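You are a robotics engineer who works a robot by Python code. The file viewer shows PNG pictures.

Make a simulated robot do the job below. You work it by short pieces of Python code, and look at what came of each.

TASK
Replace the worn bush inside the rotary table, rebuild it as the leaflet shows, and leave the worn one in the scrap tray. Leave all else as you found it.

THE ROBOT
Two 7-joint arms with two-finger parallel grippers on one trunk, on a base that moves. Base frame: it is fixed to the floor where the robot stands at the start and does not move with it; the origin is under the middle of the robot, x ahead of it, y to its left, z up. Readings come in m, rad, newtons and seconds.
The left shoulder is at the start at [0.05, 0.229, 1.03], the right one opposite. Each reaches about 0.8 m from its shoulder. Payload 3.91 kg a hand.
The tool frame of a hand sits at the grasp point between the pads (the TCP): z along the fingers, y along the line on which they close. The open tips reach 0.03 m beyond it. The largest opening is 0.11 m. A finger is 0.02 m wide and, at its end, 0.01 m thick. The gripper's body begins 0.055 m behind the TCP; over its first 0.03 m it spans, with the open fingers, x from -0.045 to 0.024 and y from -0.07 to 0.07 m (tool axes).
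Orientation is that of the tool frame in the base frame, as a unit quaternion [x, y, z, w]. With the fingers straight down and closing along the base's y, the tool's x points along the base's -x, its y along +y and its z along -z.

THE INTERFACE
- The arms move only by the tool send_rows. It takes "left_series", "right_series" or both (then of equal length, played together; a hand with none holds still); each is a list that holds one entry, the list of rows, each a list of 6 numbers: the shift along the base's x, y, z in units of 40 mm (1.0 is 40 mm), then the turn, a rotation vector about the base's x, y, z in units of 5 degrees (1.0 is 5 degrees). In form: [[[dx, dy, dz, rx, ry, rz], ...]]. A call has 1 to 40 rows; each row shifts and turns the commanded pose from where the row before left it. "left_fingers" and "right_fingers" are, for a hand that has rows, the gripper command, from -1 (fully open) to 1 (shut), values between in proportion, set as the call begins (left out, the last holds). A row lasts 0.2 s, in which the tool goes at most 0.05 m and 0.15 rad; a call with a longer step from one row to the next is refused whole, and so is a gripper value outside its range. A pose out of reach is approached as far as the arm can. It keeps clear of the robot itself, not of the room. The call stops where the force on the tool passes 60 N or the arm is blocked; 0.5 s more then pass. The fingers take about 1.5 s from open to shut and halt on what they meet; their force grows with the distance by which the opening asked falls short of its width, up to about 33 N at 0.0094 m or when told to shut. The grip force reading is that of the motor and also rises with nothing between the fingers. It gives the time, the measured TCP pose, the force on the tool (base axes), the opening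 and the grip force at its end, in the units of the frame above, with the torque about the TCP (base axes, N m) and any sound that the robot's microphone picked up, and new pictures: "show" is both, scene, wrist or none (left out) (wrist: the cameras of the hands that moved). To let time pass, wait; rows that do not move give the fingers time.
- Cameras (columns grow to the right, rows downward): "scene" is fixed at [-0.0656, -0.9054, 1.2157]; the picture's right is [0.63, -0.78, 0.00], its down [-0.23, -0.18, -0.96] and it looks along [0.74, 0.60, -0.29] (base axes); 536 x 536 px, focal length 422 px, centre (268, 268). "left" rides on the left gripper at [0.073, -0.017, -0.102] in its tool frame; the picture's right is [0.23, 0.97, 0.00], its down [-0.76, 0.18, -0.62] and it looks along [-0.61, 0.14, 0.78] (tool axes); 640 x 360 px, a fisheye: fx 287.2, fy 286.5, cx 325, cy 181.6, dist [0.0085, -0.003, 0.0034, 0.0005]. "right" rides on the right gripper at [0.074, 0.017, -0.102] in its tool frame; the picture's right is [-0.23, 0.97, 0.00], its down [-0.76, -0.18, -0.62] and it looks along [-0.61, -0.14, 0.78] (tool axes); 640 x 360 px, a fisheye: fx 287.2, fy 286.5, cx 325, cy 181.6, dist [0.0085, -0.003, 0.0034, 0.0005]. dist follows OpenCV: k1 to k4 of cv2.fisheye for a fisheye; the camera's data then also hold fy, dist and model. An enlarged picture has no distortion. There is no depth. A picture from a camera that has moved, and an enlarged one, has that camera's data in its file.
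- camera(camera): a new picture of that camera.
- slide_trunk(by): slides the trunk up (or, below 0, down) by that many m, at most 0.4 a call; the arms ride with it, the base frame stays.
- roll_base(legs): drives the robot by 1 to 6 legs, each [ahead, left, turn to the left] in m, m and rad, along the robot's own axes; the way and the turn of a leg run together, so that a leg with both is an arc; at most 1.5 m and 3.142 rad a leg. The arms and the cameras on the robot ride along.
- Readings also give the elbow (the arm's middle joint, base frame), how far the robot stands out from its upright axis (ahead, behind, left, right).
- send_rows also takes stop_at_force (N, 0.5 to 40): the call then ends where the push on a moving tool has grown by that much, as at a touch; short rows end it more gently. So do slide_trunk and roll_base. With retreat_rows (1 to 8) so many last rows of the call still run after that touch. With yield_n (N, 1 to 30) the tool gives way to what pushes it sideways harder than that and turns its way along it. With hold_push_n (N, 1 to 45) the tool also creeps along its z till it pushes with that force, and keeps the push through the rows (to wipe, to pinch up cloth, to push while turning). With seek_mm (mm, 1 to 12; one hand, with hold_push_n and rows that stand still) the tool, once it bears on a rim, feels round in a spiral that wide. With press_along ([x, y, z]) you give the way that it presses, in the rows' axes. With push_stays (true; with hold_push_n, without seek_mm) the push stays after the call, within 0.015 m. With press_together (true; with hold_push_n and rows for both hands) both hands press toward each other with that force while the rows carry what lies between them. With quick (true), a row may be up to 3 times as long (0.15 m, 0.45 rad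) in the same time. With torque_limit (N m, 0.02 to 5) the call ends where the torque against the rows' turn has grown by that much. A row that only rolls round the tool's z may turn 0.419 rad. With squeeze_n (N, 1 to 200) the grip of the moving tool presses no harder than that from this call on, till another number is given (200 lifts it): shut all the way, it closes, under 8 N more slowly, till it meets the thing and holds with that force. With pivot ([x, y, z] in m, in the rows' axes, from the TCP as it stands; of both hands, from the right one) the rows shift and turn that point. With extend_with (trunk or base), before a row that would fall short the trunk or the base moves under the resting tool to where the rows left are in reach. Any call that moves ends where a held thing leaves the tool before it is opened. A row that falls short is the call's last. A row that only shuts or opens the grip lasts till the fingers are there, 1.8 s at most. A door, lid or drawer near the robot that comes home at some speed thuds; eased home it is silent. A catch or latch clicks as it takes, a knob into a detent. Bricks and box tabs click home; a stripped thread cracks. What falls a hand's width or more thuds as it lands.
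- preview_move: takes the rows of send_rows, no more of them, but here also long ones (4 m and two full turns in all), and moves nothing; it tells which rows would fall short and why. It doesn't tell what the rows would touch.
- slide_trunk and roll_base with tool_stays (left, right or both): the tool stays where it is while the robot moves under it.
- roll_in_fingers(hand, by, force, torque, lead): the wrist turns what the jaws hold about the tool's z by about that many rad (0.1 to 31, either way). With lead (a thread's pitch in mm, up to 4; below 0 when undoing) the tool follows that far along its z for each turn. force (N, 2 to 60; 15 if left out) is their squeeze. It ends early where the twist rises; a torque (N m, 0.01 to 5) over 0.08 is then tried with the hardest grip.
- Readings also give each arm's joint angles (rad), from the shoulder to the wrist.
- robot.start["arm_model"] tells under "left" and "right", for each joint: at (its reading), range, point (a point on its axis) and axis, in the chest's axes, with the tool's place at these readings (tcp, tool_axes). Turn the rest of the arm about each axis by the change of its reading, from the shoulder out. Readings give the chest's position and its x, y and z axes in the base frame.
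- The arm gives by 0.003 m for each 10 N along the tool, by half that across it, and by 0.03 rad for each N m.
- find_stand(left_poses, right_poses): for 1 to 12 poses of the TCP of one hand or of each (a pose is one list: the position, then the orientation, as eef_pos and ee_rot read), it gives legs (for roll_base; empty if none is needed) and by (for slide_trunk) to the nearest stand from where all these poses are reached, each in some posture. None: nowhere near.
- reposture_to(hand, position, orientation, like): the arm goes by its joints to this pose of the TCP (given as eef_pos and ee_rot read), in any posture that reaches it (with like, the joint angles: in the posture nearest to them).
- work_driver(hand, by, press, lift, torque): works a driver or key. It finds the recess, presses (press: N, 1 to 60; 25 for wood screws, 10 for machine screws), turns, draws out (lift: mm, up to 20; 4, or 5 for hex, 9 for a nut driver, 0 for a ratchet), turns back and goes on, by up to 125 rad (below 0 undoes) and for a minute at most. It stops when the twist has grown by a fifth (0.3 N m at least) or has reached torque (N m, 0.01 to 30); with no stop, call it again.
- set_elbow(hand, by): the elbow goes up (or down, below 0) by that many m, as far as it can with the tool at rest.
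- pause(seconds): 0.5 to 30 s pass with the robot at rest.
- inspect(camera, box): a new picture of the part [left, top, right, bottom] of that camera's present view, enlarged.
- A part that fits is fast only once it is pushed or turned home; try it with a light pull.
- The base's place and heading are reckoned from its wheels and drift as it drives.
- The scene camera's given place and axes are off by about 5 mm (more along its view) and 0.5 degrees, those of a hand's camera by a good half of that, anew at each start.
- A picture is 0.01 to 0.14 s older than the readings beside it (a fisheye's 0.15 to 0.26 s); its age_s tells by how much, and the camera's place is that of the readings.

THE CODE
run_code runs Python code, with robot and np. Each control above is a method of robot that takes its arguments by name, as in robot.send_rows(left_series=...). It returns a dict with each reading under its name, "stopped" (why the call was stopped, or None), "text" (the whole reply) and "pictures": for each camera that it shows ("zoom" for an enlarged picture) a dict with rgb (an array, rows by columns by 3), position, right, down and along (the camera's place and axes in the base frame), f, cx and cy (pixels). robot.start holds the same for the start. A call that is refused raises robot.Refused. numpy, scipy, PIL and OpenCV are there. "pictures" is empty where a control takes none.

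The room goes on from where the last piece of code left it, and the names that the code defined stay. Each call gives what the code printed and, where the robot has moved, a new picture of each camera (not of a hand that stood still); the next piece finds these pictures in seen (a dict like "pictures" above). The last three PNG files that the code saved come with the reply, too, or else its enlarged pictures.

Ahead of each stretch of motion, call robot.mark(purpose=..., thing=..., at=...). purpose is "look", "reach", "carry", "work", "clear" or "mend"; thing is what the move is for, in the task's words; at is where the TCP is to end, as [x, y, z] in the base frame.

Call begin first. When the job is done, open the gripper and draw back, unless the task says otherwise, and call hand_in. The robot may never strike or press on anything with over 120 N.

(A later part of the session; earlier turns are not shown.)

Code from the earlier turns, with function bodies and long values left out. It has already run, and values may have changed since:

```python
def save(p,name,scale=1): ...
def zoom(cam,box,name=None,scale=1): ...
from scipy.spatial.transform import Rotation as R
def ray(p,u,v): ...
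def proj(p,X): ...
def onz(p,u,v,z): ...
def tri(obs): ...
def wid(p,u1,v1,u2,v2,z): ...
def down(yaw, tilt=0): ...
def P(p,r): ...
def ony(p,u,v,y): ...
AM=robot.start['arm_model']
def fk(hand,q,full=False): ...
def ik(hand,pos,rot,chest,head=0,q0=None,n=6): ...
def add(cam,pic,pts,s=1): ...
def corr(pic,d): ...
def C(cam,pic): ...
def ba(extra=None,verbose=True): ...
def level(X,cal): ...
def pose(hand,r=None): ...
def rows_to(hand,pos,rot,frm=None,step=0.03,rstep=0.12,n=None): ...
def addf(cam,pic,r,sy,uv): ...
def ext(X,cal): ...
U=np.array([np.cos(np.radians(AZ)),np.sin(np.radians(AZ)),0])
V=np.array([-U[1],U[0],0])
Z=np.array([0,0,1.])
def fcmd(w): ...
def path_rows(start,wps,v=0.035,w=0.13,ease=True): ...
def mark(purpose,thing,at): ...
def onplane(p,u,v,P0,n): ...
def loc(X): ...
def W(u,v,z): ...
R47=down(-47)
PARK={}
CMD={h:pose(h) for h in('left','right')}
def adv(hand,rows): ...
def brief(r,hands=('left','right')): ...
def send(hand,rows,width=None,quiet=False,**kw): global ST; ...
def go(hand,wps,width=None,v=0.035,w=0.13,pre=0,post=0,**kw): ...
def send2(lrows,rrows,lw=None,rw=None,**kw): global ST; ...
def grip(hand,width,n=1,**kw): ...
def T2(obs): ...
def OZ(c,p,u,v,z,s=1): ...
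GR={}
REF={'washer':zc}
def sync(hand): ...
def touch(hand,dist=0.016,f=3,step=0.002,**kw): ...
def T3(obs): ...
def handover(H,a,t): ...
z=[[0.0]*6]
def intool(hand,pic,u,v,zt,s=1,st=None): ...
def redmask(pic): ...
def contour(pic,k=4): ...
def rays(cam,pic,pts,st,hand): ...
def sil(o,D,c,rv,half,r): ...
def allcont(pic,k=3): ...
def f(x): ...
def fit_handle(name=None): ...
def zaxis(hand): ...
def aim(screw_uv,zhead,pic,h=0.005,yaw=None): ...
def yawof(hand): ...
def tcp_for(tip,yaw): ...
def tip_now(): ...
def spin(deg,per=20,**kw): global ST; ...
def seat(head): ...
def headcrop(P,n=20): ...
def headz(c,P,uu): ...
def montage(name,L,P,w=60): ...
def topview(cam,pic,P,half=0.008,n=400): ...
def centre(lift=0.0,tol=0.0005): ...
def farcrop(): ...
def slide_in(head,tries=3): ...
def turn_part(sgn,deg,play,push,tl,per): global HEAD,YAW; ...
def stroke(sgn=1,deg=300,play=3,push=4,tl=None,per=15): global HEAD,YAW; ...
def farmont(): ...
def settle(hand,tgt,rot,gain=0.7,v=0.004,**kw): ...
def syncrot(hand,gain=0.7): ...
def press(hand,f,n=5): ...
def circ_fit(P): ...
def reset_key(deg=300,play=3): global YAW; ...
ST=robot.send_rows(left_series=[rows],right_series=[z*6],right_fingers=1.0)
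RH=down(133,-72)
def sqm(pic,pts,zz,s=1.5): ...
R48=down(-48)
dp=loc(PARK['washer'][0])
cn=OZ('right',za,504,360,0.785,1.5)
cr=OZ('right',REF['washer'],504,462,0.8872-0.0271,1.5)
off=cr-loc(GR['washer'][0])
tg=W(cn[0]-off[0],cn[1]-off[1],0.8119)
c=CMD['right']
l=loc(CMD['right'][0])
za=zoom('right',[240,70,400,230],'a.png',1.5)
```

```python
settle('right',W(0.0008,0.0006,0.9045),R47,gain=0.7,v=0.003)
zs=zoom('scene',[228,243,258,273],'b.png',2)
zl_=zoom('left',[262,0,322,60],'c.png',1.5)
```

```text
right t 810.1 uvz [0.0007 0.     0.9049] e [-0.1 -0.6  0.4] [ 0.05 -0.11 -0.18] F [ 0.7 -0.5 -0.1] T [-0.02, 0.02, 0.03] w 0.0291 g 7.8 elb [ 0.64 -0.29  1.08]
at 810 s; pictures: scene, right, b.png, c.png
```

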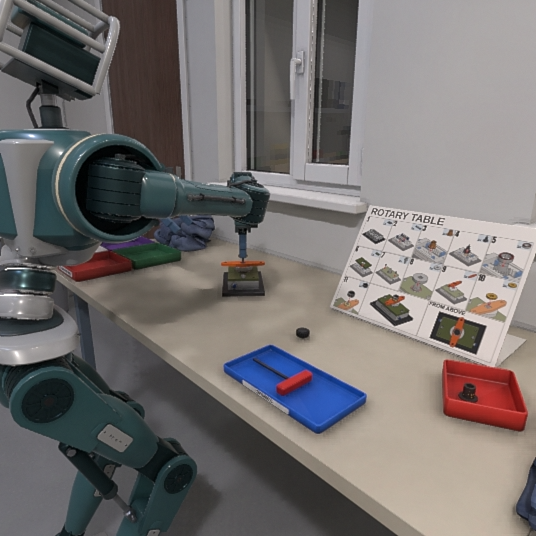

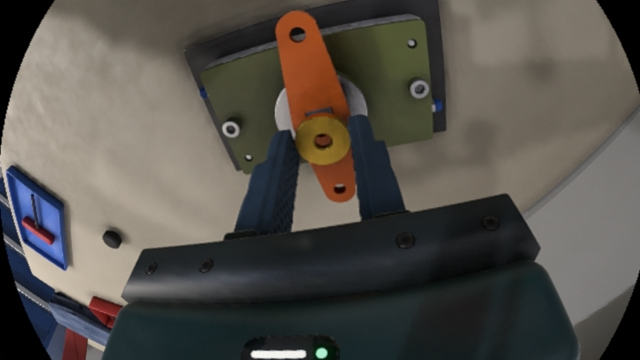

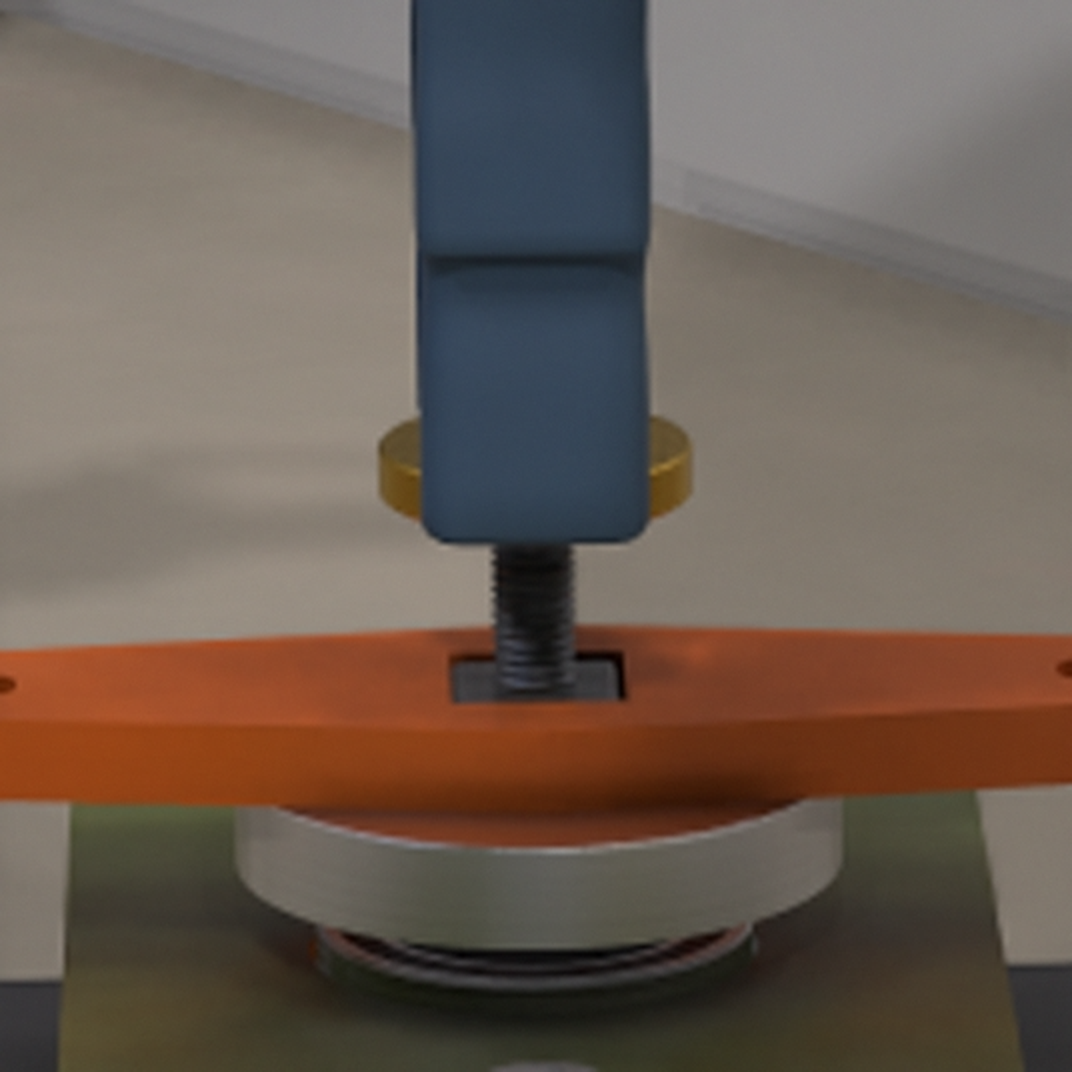

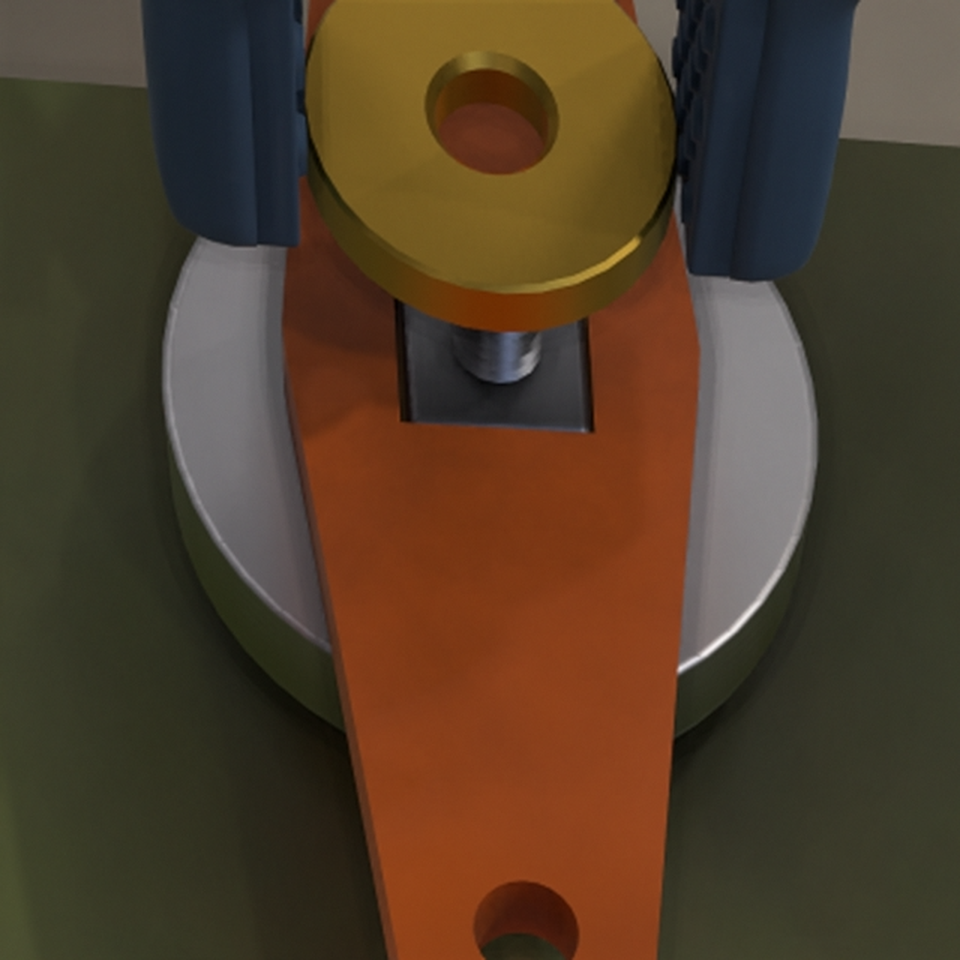

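```python
c=CMD['right']
d0=-U*0.0006+V*0.0002-Z*0.001
rows=[list(map(float,np.r_[d0/0.04,0,0,0]))]+[[0,0,-0.002/0.04,0,0,0]]*10
send('right',rows,stop_at_force=2.5,quiet=True)
if ST['stopped']: CMD['right']=(np.r_[(c[0]+d0)[:2],pose('right')[0][2]],c[1])
brief(ST,('right',))
za=zoom('right',[240,70,400,230],'a.png',1.5)
zs=zoom('scene',[228,243,258,273],'b.png',2)
zl_=zoom('left',[262,0,322,60],'c.png',1.5)
```

```text
right t 813.1 uvz [0.0004 0.     0.8866] e [ 0.2 -0.8  0. ] [ 0.05 -0.11 -0.18] F [ 0.4 -0.6  0.8] T [-0.01, 0.01, 0.01] w 0.0291 g 8.0 elb [ 0.64 -0.29  1.07]
  >> ["stopped in row 11 (right hand): the force on the tool changed by as much as was asked; the commanded pose now lies on the row's line, as far along as the tool got"]
at 813 s; pictures: scene, right, a.png, b.png, c.png
```

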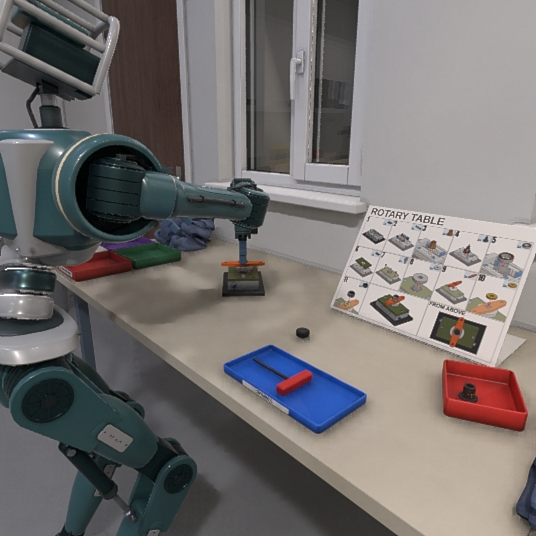

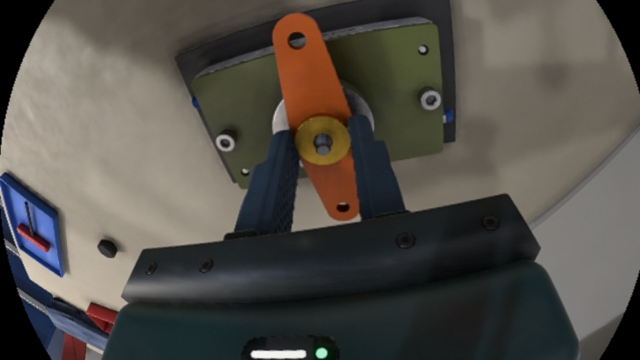

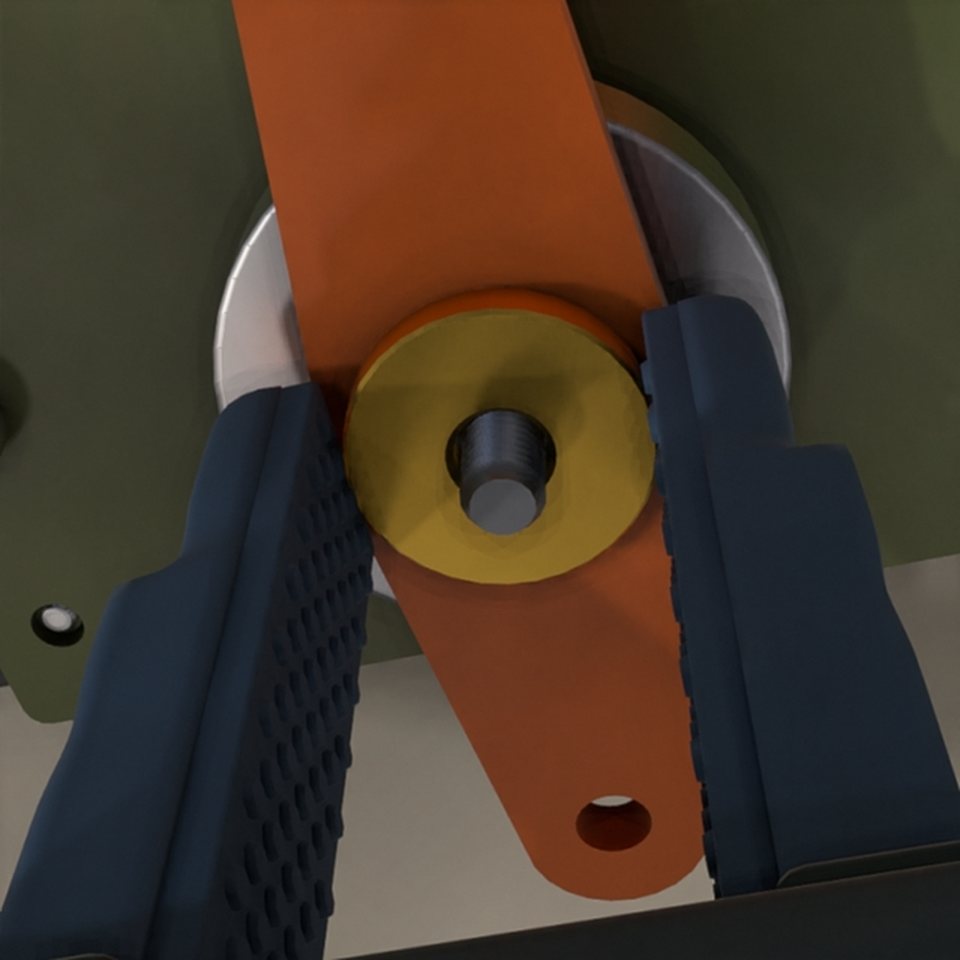

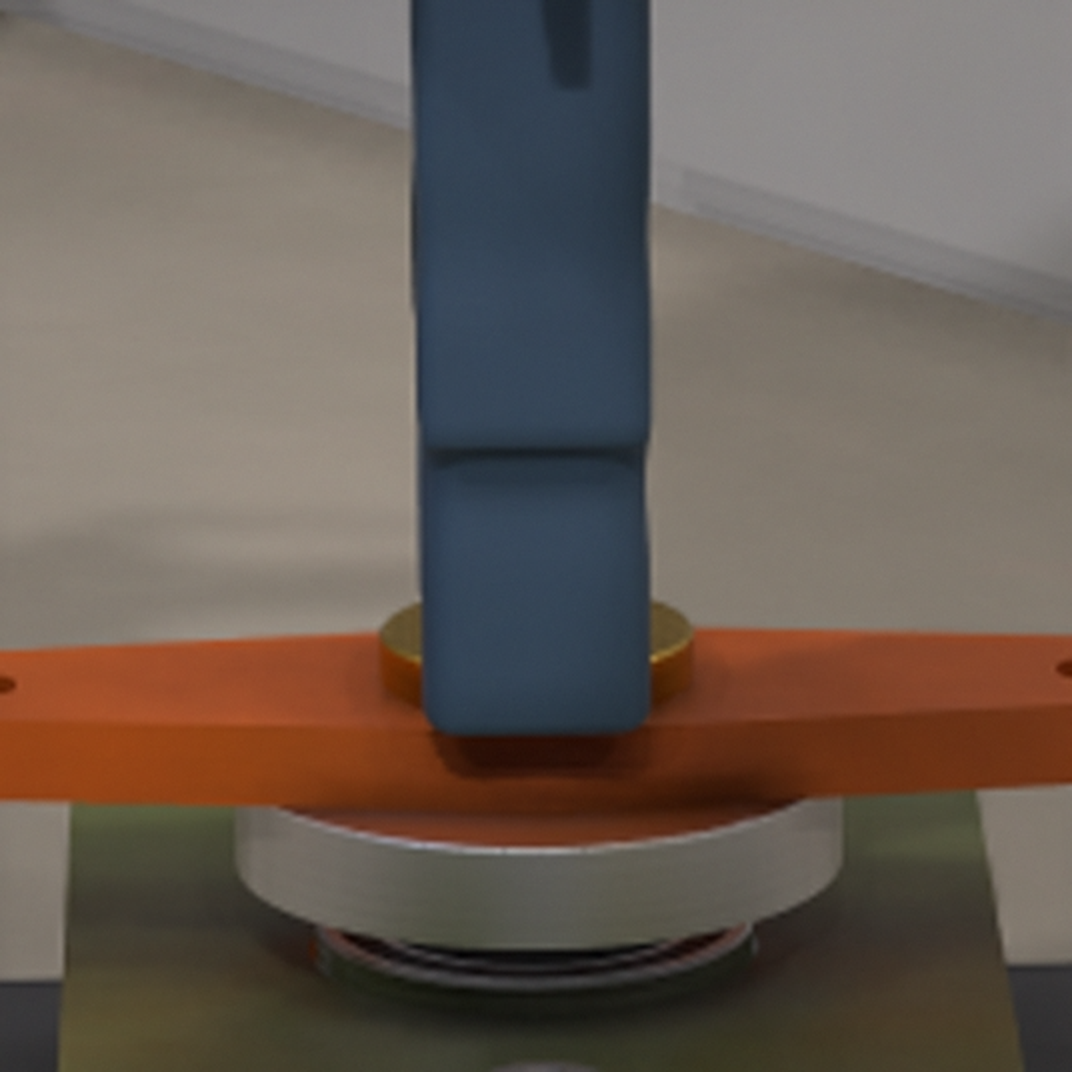

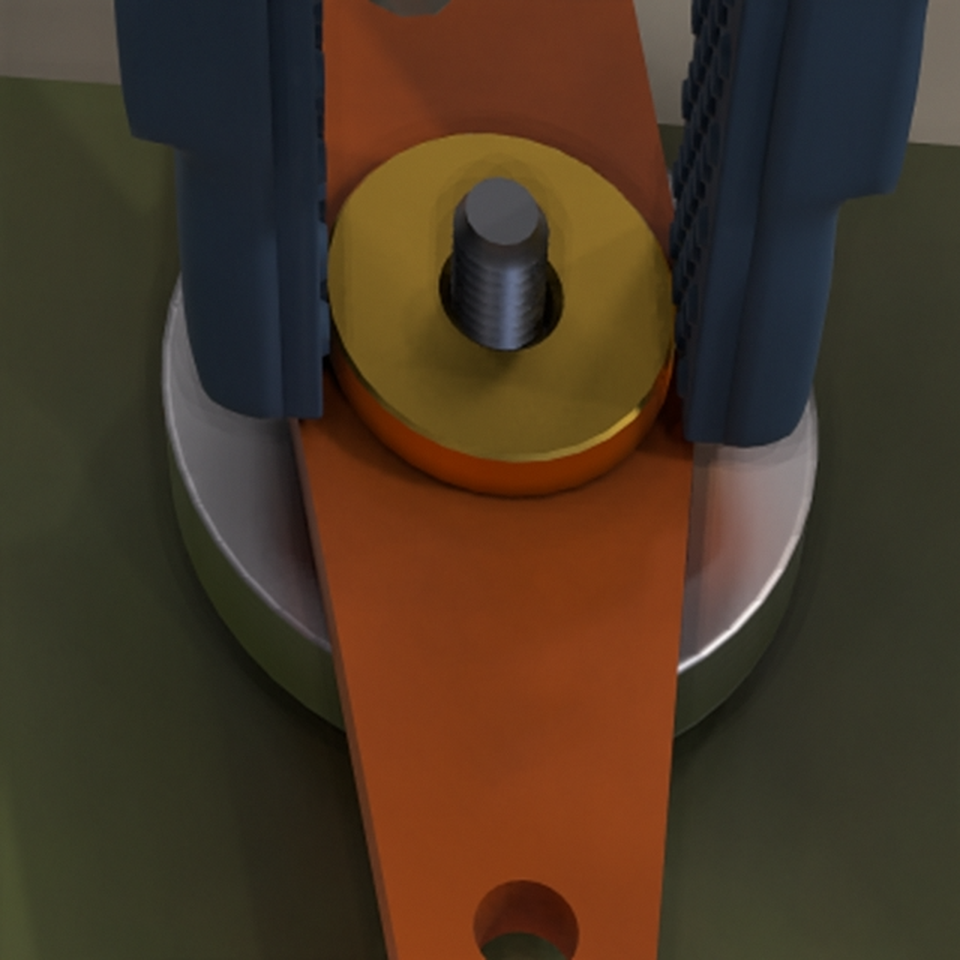

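```python
l=loc(CMD['right'][0])
mark('clear','washer',W(l[0],l[1],0.912))
go('right',[(W(l[0],l[1],0.912),R47)],width=0.045,v=0.02,pre=2,squeeze_n=200)
dp=loc(PARK['knob'][0]); print(dp)
rrows=path_rows(CMD['right'],[(W(-0.03,-0.011,0.918),R47),(W(dp[0]+0.05,dp[1]+0.018,0.886),R47),(W(dp[0],dp[1],0.856),R47),(W(dp[0],dp[1],0.838),R47)],0.038,0.13)
lrows=z*3+path_rows(CMD['left'],[(W(0.002,0.145,0.905),down(133,-68))],0.012,0.05)
n=max(len(lrows),len(rrows)); print(len(lrows),len(rrows))
pv=robot.preview_move(left_series=[lrows+z*(n-len(lrows))],right_series=[rrows+z*(n-len(rrows))]); print(pv['text'])
mark('reach','knob',PARK['knob'][0])
send2(lrows,rrows,lw=0.05)
print(ST['left_joint angles'])
za=zoom('right',[240,70,400,230],'a.png',1.5)
zs=zoom('scene',[275,310,330,350],'b.png',1.5)
zl_=zoom('left',[220,0,420,200],'c.png',1.5)
```

```text
right t 814.8 uvz [-0.0001  0.0005  0.912 ] e [-0.3 -0.3  0. ] [ 0.05 -0.11 -0.18] F [0.3 0.5 0.5] T [0.0, 0.02, 0.0] w 0.0456 g 0.3 elb [ 0.64 -0.29  1.09]
[-0.36   -0.1307  0.8163]
15 13
every row is in reach
left t 818.2 uvz [0.0031 0.1456 0.9075] e [1.1 0.6 2.5] [-0.06 -0.02  0.25] F [-0.1 -0.1 -0.8] T [-0.02, 0.01, -0.03] w 0.0504 g 0.1 elb [0.5  0.43 0.96]
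right t 818.2 uvz [-0.3582 -0.1308  0.8378] e [ 1.8 -0.2 -0.2] [ 0.05 -0.11 -0.18] F [-0.5  0.6  0.5] T [0.0, -0.03, 0.0] w 0.0456 g 0.0 elb [ 0.42 -0.56  1.08]
[0.229, 0.988, -0.717, 2.328, -2.854, 0.588, 0.635]
at 818 s; pictures: scene, right, left, a.png, b.png, c.png
```

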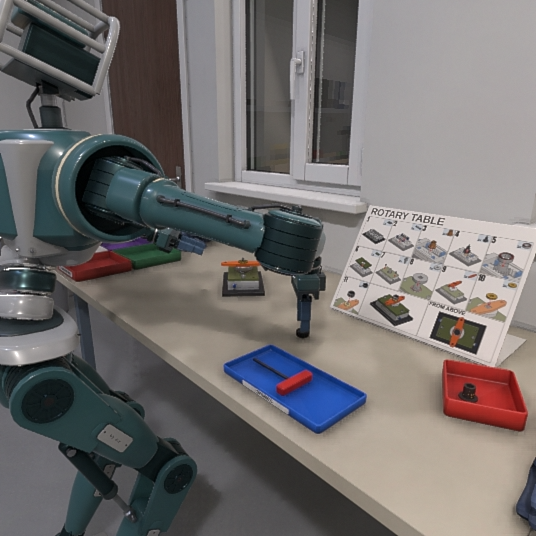

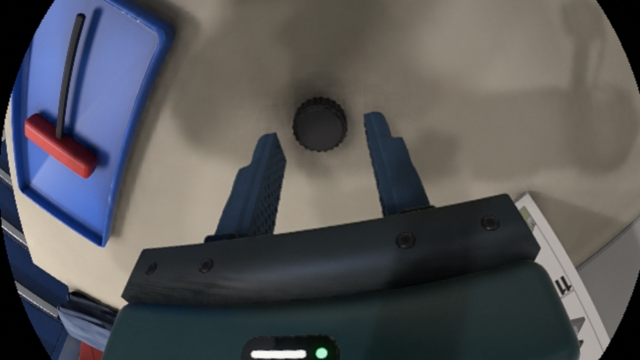

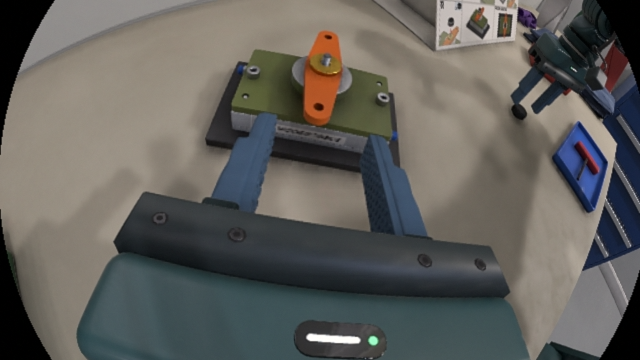

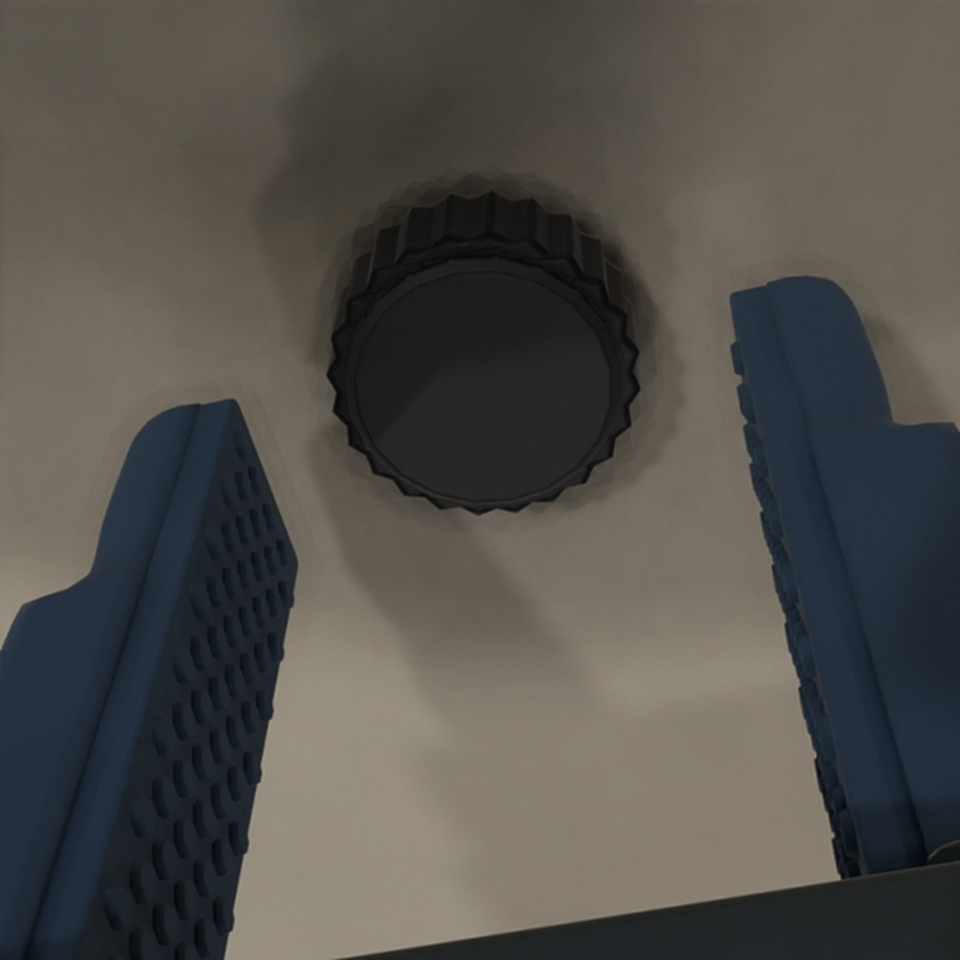

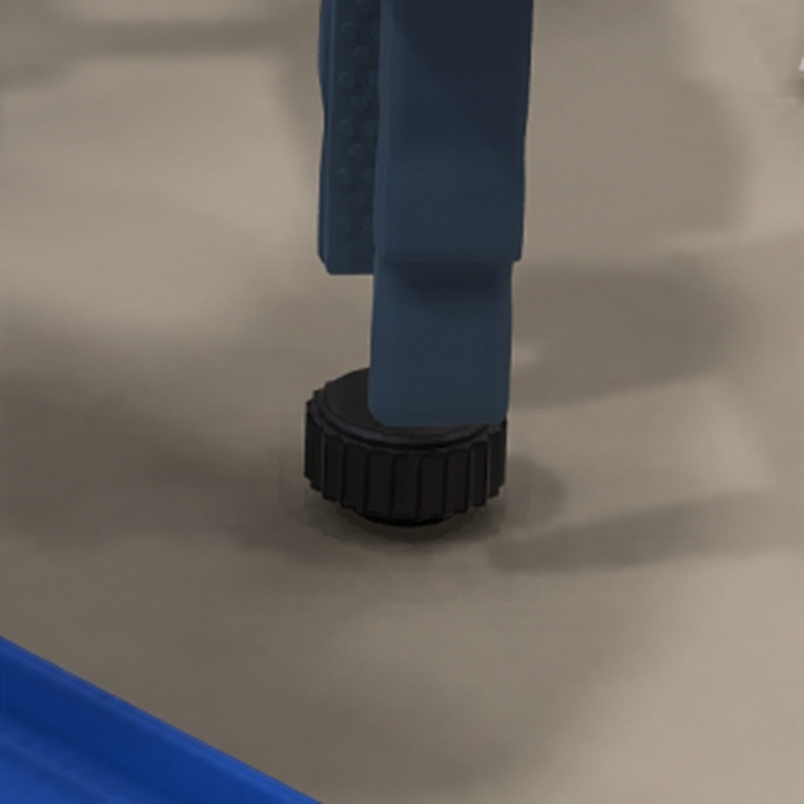

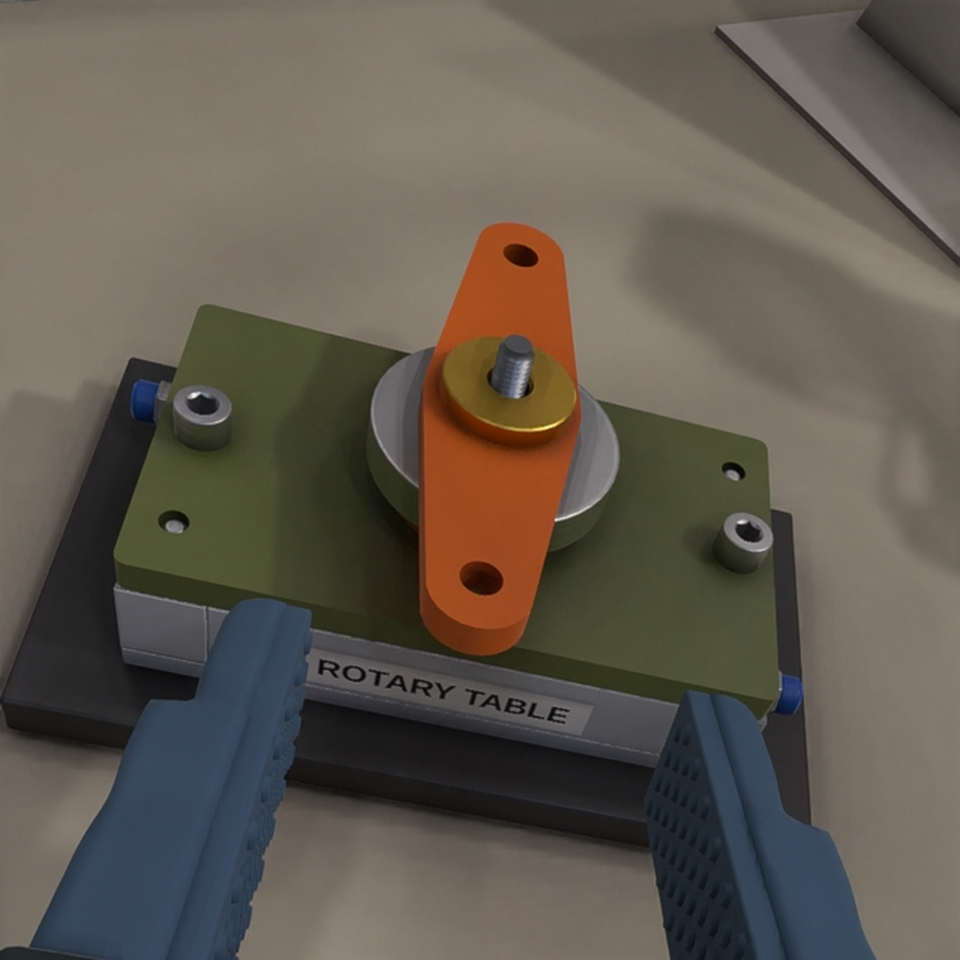

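```python
kn=OZ('right',za,484,384,0.7974,1.5); print('knob',kn,loc(PARK['knob'][0]))
h1=OZ('left',zl_,481,578,0.8553,1.5); h2=OZ('left',zl_,521,255,0.8553,1.5); st=OZ('left',zl_,517,344,0.8705,1.5)
s1=OZ('left',zl_,202,403,0.836,1.5); s2=OZ('left',zl_,748,531,0.836,1.5)
print(h1,h2,st,s1,s2,'arm vs housing',np.degrees(np.arctan2(*(h1-h2)[[1,0]])-np.arctan2(*(s1-s2)[[1,0]])))
print(AM['left']['range'])
tgL=W(h1[0],0.0745+st[1],0.8588)
lrows=path_rows(CMD['left'],[(tgL+np.array(RH.apply([0,0,-0.03])),RH),(tgL,RH)],0.012,0.05)
print(robot.preview_move(left_series=[lrows])['text'])
for t in (-72,-68,-65):
    q,err,mg=ik('left',tgL,down(133,t),np.array(ST['chest position']),-0.157,q0=ST['left_joint angles'],n=1)
    pts=fk('left',q,True)[2]; Rc=R.from_euler('z',-0.157); print(t,q.round(2),round(err,3),round(mg,2),(Rc.apply(pts[3])+np.array(ST['chest position'])).round(3))
```

```text
knob [-0.3627 -0.13    0.7974] [-0.36   -0.1307  0.8163]
[0.0025 0.05   0.8553] [ 0.0031 -0.0585  0.8553] [ 0.0029 -0.0024  0.8705] [ 0.0689 -0.0035  0.836 ] [-0.0627 -0.0036  0.836 ] arm vs housing 90.27330197268243
[[-1.15192, 2.96706], [-0.40143, 2.56563], [-2.56563, 2.56563], [0.03491, 2.51327], [-2.86234, 2.86234], [-2.00713, 2.00713], [-3.00197, 3.00197]]
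every row is in reach
-72 [-0.04  0.12 -0.2   2.02 -2.46  0.81 -0.55] 0.005 0.4 [0.416 0.218 0.824]
-68 [-0.01  0.14 -0.22  2.04 -2.53  0.88 -0.45] 0.006 0.33 [0.427 0.223 0.826]
-65 [ 0.03  0.19 -0.26  2.04 -2.58  0.93 -0.36] 0.006 0.29 [0.44  0.233 0.828]
at 818 s; pictures: scene
```

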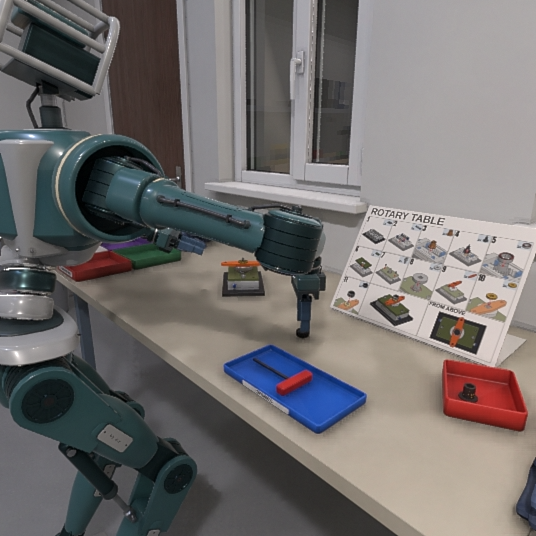

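```python
e=pose('right')[0]-CMD['right'][0]; CMD['right']=(CMD['right'][0]+0.6*e,CMD['right'][1])
e=pose('left')[0]-CMD['left'][0]; CMD['left']=(CMD['left'][0]+0.6*e,CMD['left'][1])
tgR=W(-0.3615,-0.1306,0.8163)
tgL=W(0.0025,0.0730,0.8588)
lrows=path_rows(CMD['left'],[(tgL+np.array(RH.apply([0,0,-0.03])),RH),(tgL,RH)],0.012,0.05)
rrows=path_rows(CMD['right'],[(tgR,R47)],0.004,0.1)
mark('reach','knob',tgR)
send2(lrows,rrows)
print(ST['left_joint angles'])
za=zoom('right',[240,70,400,230],'a.png',1.5)
zs=zoom('scene',[170,215,280,325],'b.png',1.5)
zl_=zoom('left',[220,20,420,220],'c.png',1.5)
```

```text
left t 820.7 uvz [0.0004 0.073  0.8587] e [-2.1  0.  -0.1] [ 0.22 -0.07  0.06] F [-0.2 -0.2 -0.1] T [-0.01, -0.03, -0.01] w 0.0504 g 0.1 elb [0.49 0.34 0.88]
right t 820.7 uvz [-0.3622 -0.1309  0.8155] e [-0.7 -0.3 -0.8] [ 0.05 -0.11 -0.18] F [-0.2  0.8 -0.1] T [-0.02, 0.0, 0.04] w 0.0456 g 0.0 elb [ 0.41 -0.56  1.07]
[0.19, 0.611, -0.651, 2.018, -2.775, 0.508, 0.25]
at 821 s; pictures: scene, right, left, a.png, b.png, c.png
```

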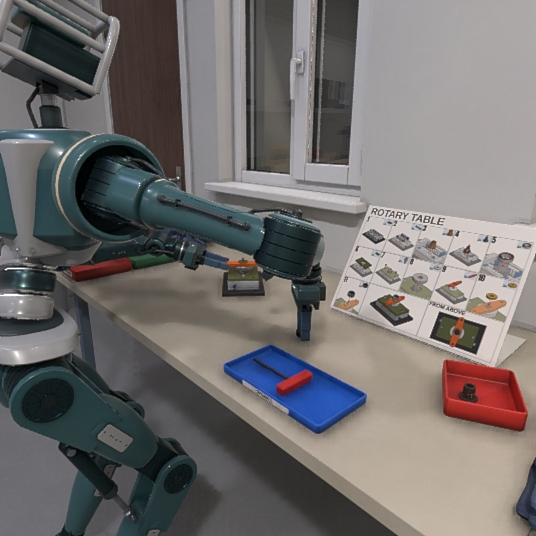

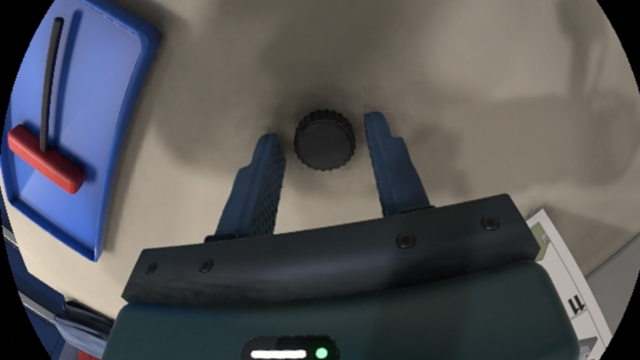

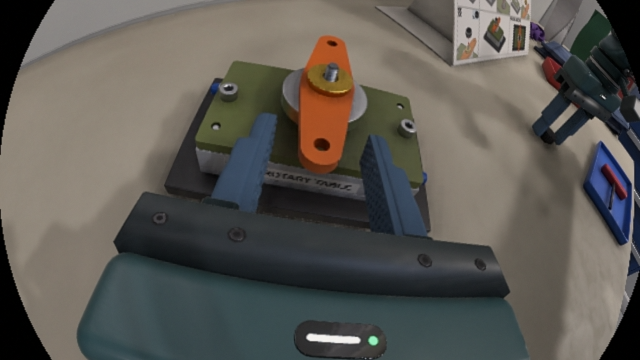

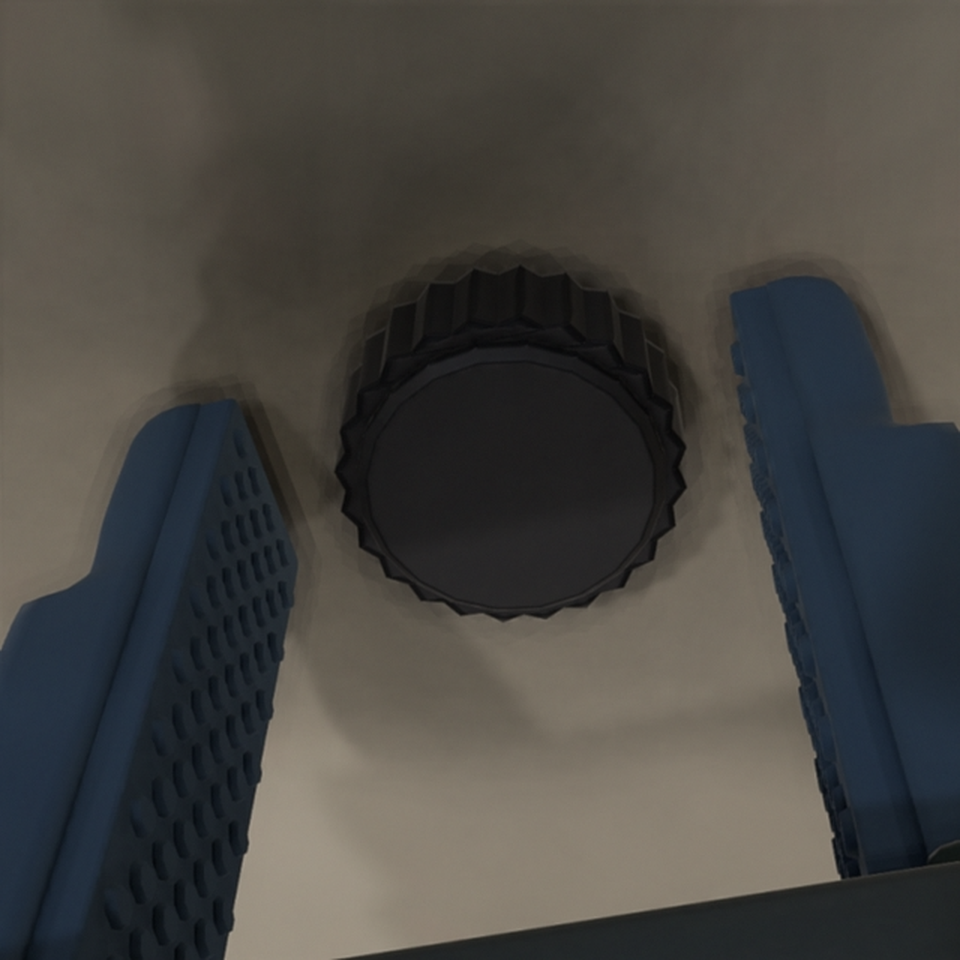

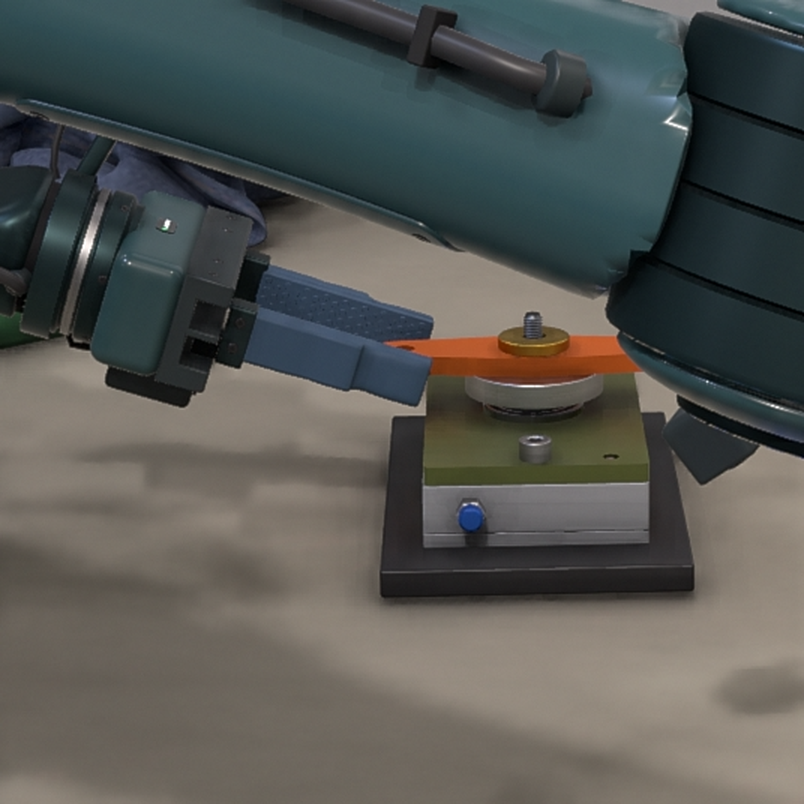

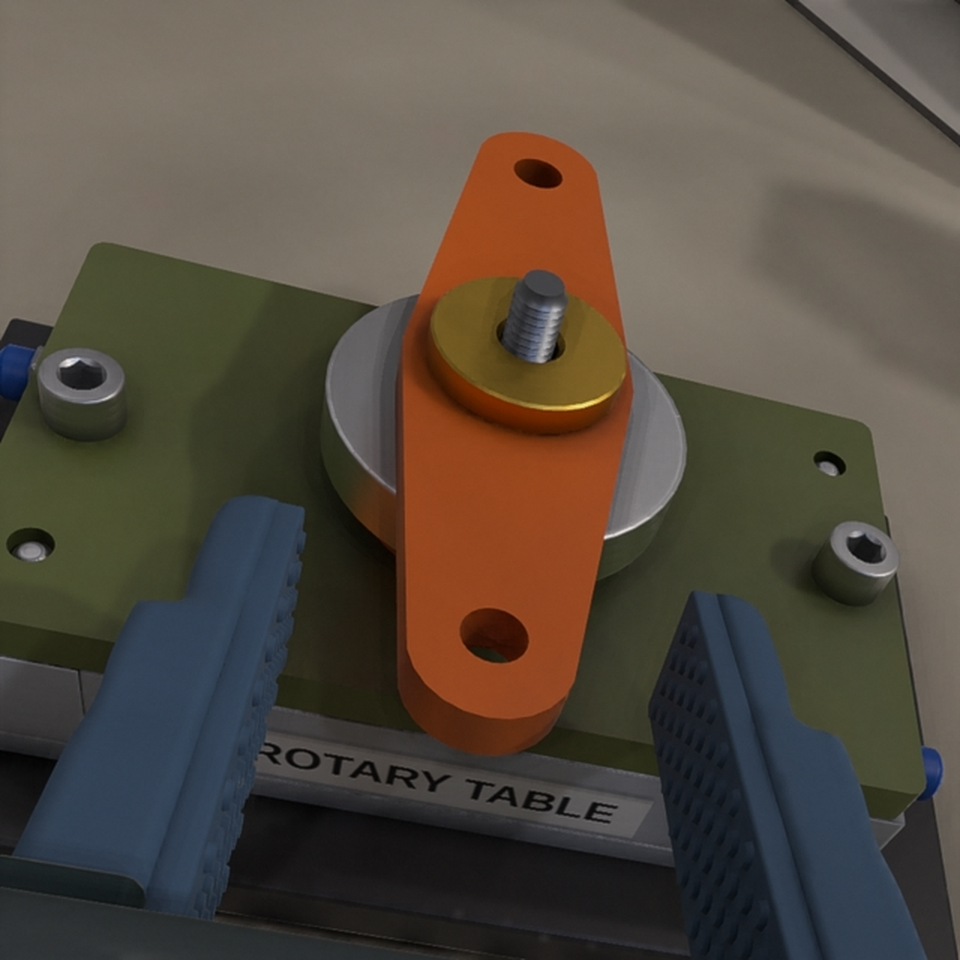

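```python
zs=zoom('scene',[50,200,200,320],'a.png',2)
h1=OZ('left',zl_,494,635,0.8553,1.5); h2=OZ('left',zl_,538,173,0.8553,1.5); st=OZ('left',zl_,544,283,0.8705,1.5)
f1=OZ('left',zl_,305,508,0.860,1.5); f2=OZ('left',zl_,695,592,0.860,1.5)
print(h1,h2,st,'fingers',f1,f2,(f1+f2)/2,loc(pose('left')[0]))
print('knob',OZ('right',za,511,480,0.7974,1.5),loc(pose('right')[0]))
q=np.array(ST['left_joint angles']); pts=fk('left',q,True)[2]; Rc=R.from_euler('z',-0.157)
print([ (Rc.apply(p)+np.array(ST['chest position'])).round(3) for p in pts])
sc=robot.camera(camera='scene')['pictures']['scene']
for nm,(u,v) in dict(red1=(72,267),red2=(131,260),green1=(133,258),green2=(178,252)).items(): print(nm,onz(C('scene',sc),u,v,0.815).round(3))
```

```text
[0.0003 0.0524 0.8553] [ 0.0004 -0.0551  0.8553] [0.0003 0.0004 0.8705] fingers [0.026  0.0422 0.86  ] [-0.0247  0.0426  0.86  ] [0.0006 0.0424 0.86  ] [0.0004 0.073  0.8587]
knob [-0.3614 -0.1299  0.7974] [-0.3622 -0.1309  0.8155]
[array([0.394, 0.122, 1.134]), array([0.404, 0.186, 1.134]), array([0.427, 0.236, 1.059]), array([0.495, 0.342, 0.881]), array([0.561, 0.27 , 0.881]), array([0.679, 0.107, 0.917]), array([0.715, 0.069, 0.9  ])]
red1 [0.56  0.393 0.815]
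red2 [0.728 0.32  0.815]
green1 [0.747 0.336 0.815]
green2 [0.899 0.281 0.815]
at 821 s; pictures: a.png
```

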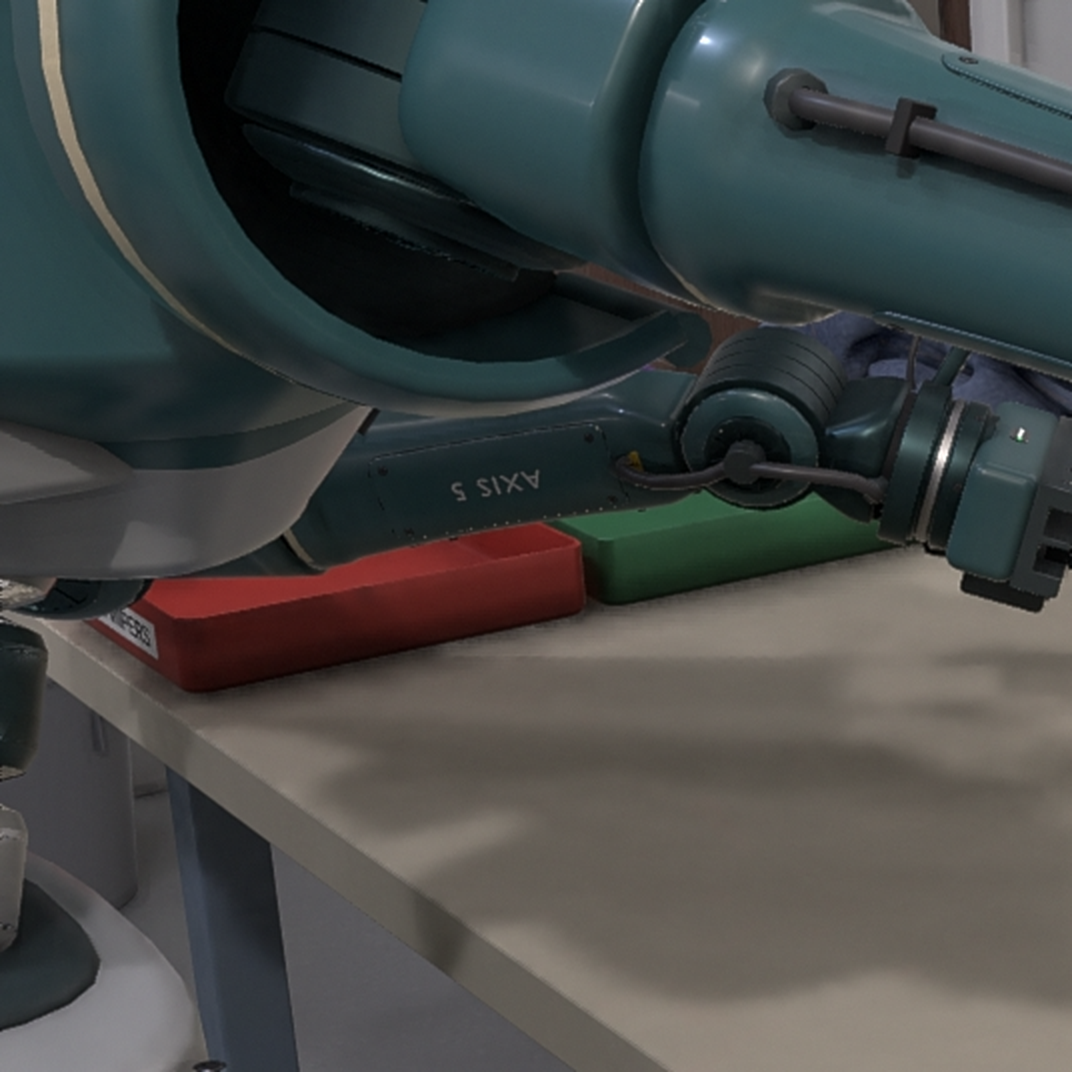

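```python
mark('reach','knob',pose('right')[0])
send2(z*4,z*4,lw=0.0,rw=0.0,squeeze_n=15)
zg=zoom('right',[240,70,400,230],'c.png',1.5)
assert 0.029<ST['right_width']<0.034
KZ=pose('right')[0][2]-0.780; print('TCP above knob bottom',KZ)
l=loc(CMD['right'][0])
mark('carry','knob',W(0.0005,-0.0005,0.865+KZ))
go('right',[(W(l[0],l[1],0.840),R47),(W(-0.30,-0.112,0.885),R47),(W(-0.07,-0.035,0.925),R47),(W(-0.008,-0.005,0.928),R47),(W(0.0005,-0.0005,0.924),R47),(W(0.0005,-0.0005,0.916),R47)],v=0.03)
brief(ST,('left',))
za=zoom('right',[240,70,400,230],'a.png',1.5)
zs=zoom('scene',[228,243,258,273],'b.png',2)
zl_=zoom('left',[280,10,380,110],'c.png',1.5)
```

```text
left t 823.1 uvz [0.0023 0.0752 0.8593] e [-0.2  2.2  0.5] [ 0.22 -0.07  0.06] F [-0.5  3.3  0.6] T [0.03, -0.01, 0.05] w 0.0237 g 15.3 elb [0.5  0.34 0.88]
right t 823.1 uvz [-0.3622 -0.1309  0.8156] e [-0.7 -0.3 -0.7] [ 0.05 -0.11 -0.18] F [-0.3 -0.   0.4] T [0.03, -0.01, 0.04] w 0.0315 g 12.9 elb [ 0.41 -0.56  1.07]
TCP above knob bottom 0.035599999999999965
right t 826.9 uvz [ 0.0017 -0.0016  0.9147] e [ 1.2 -1.1 -1.3] [ 0.05 -0.11 -0.18] F [-0.5 -0.8 -0.4] T [-0.01, 0.01, 0.0] w 0.0315 g 12.7 elb [ 0.64 -0.29  1.09]
left t 826.9 uvz [0.0023 0.075  0.8594] e [-0.2  2.   0.6] [ 0.22 -0.07  0.06] F [0.1 3.8 0. ] T [0.02, 0.0, -0.03] w 0.0237 g 15.0 elb [0.5  0.34 0.88]
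at 827 s; pictures: scene, right, left, a.png, b.png, c.png
```

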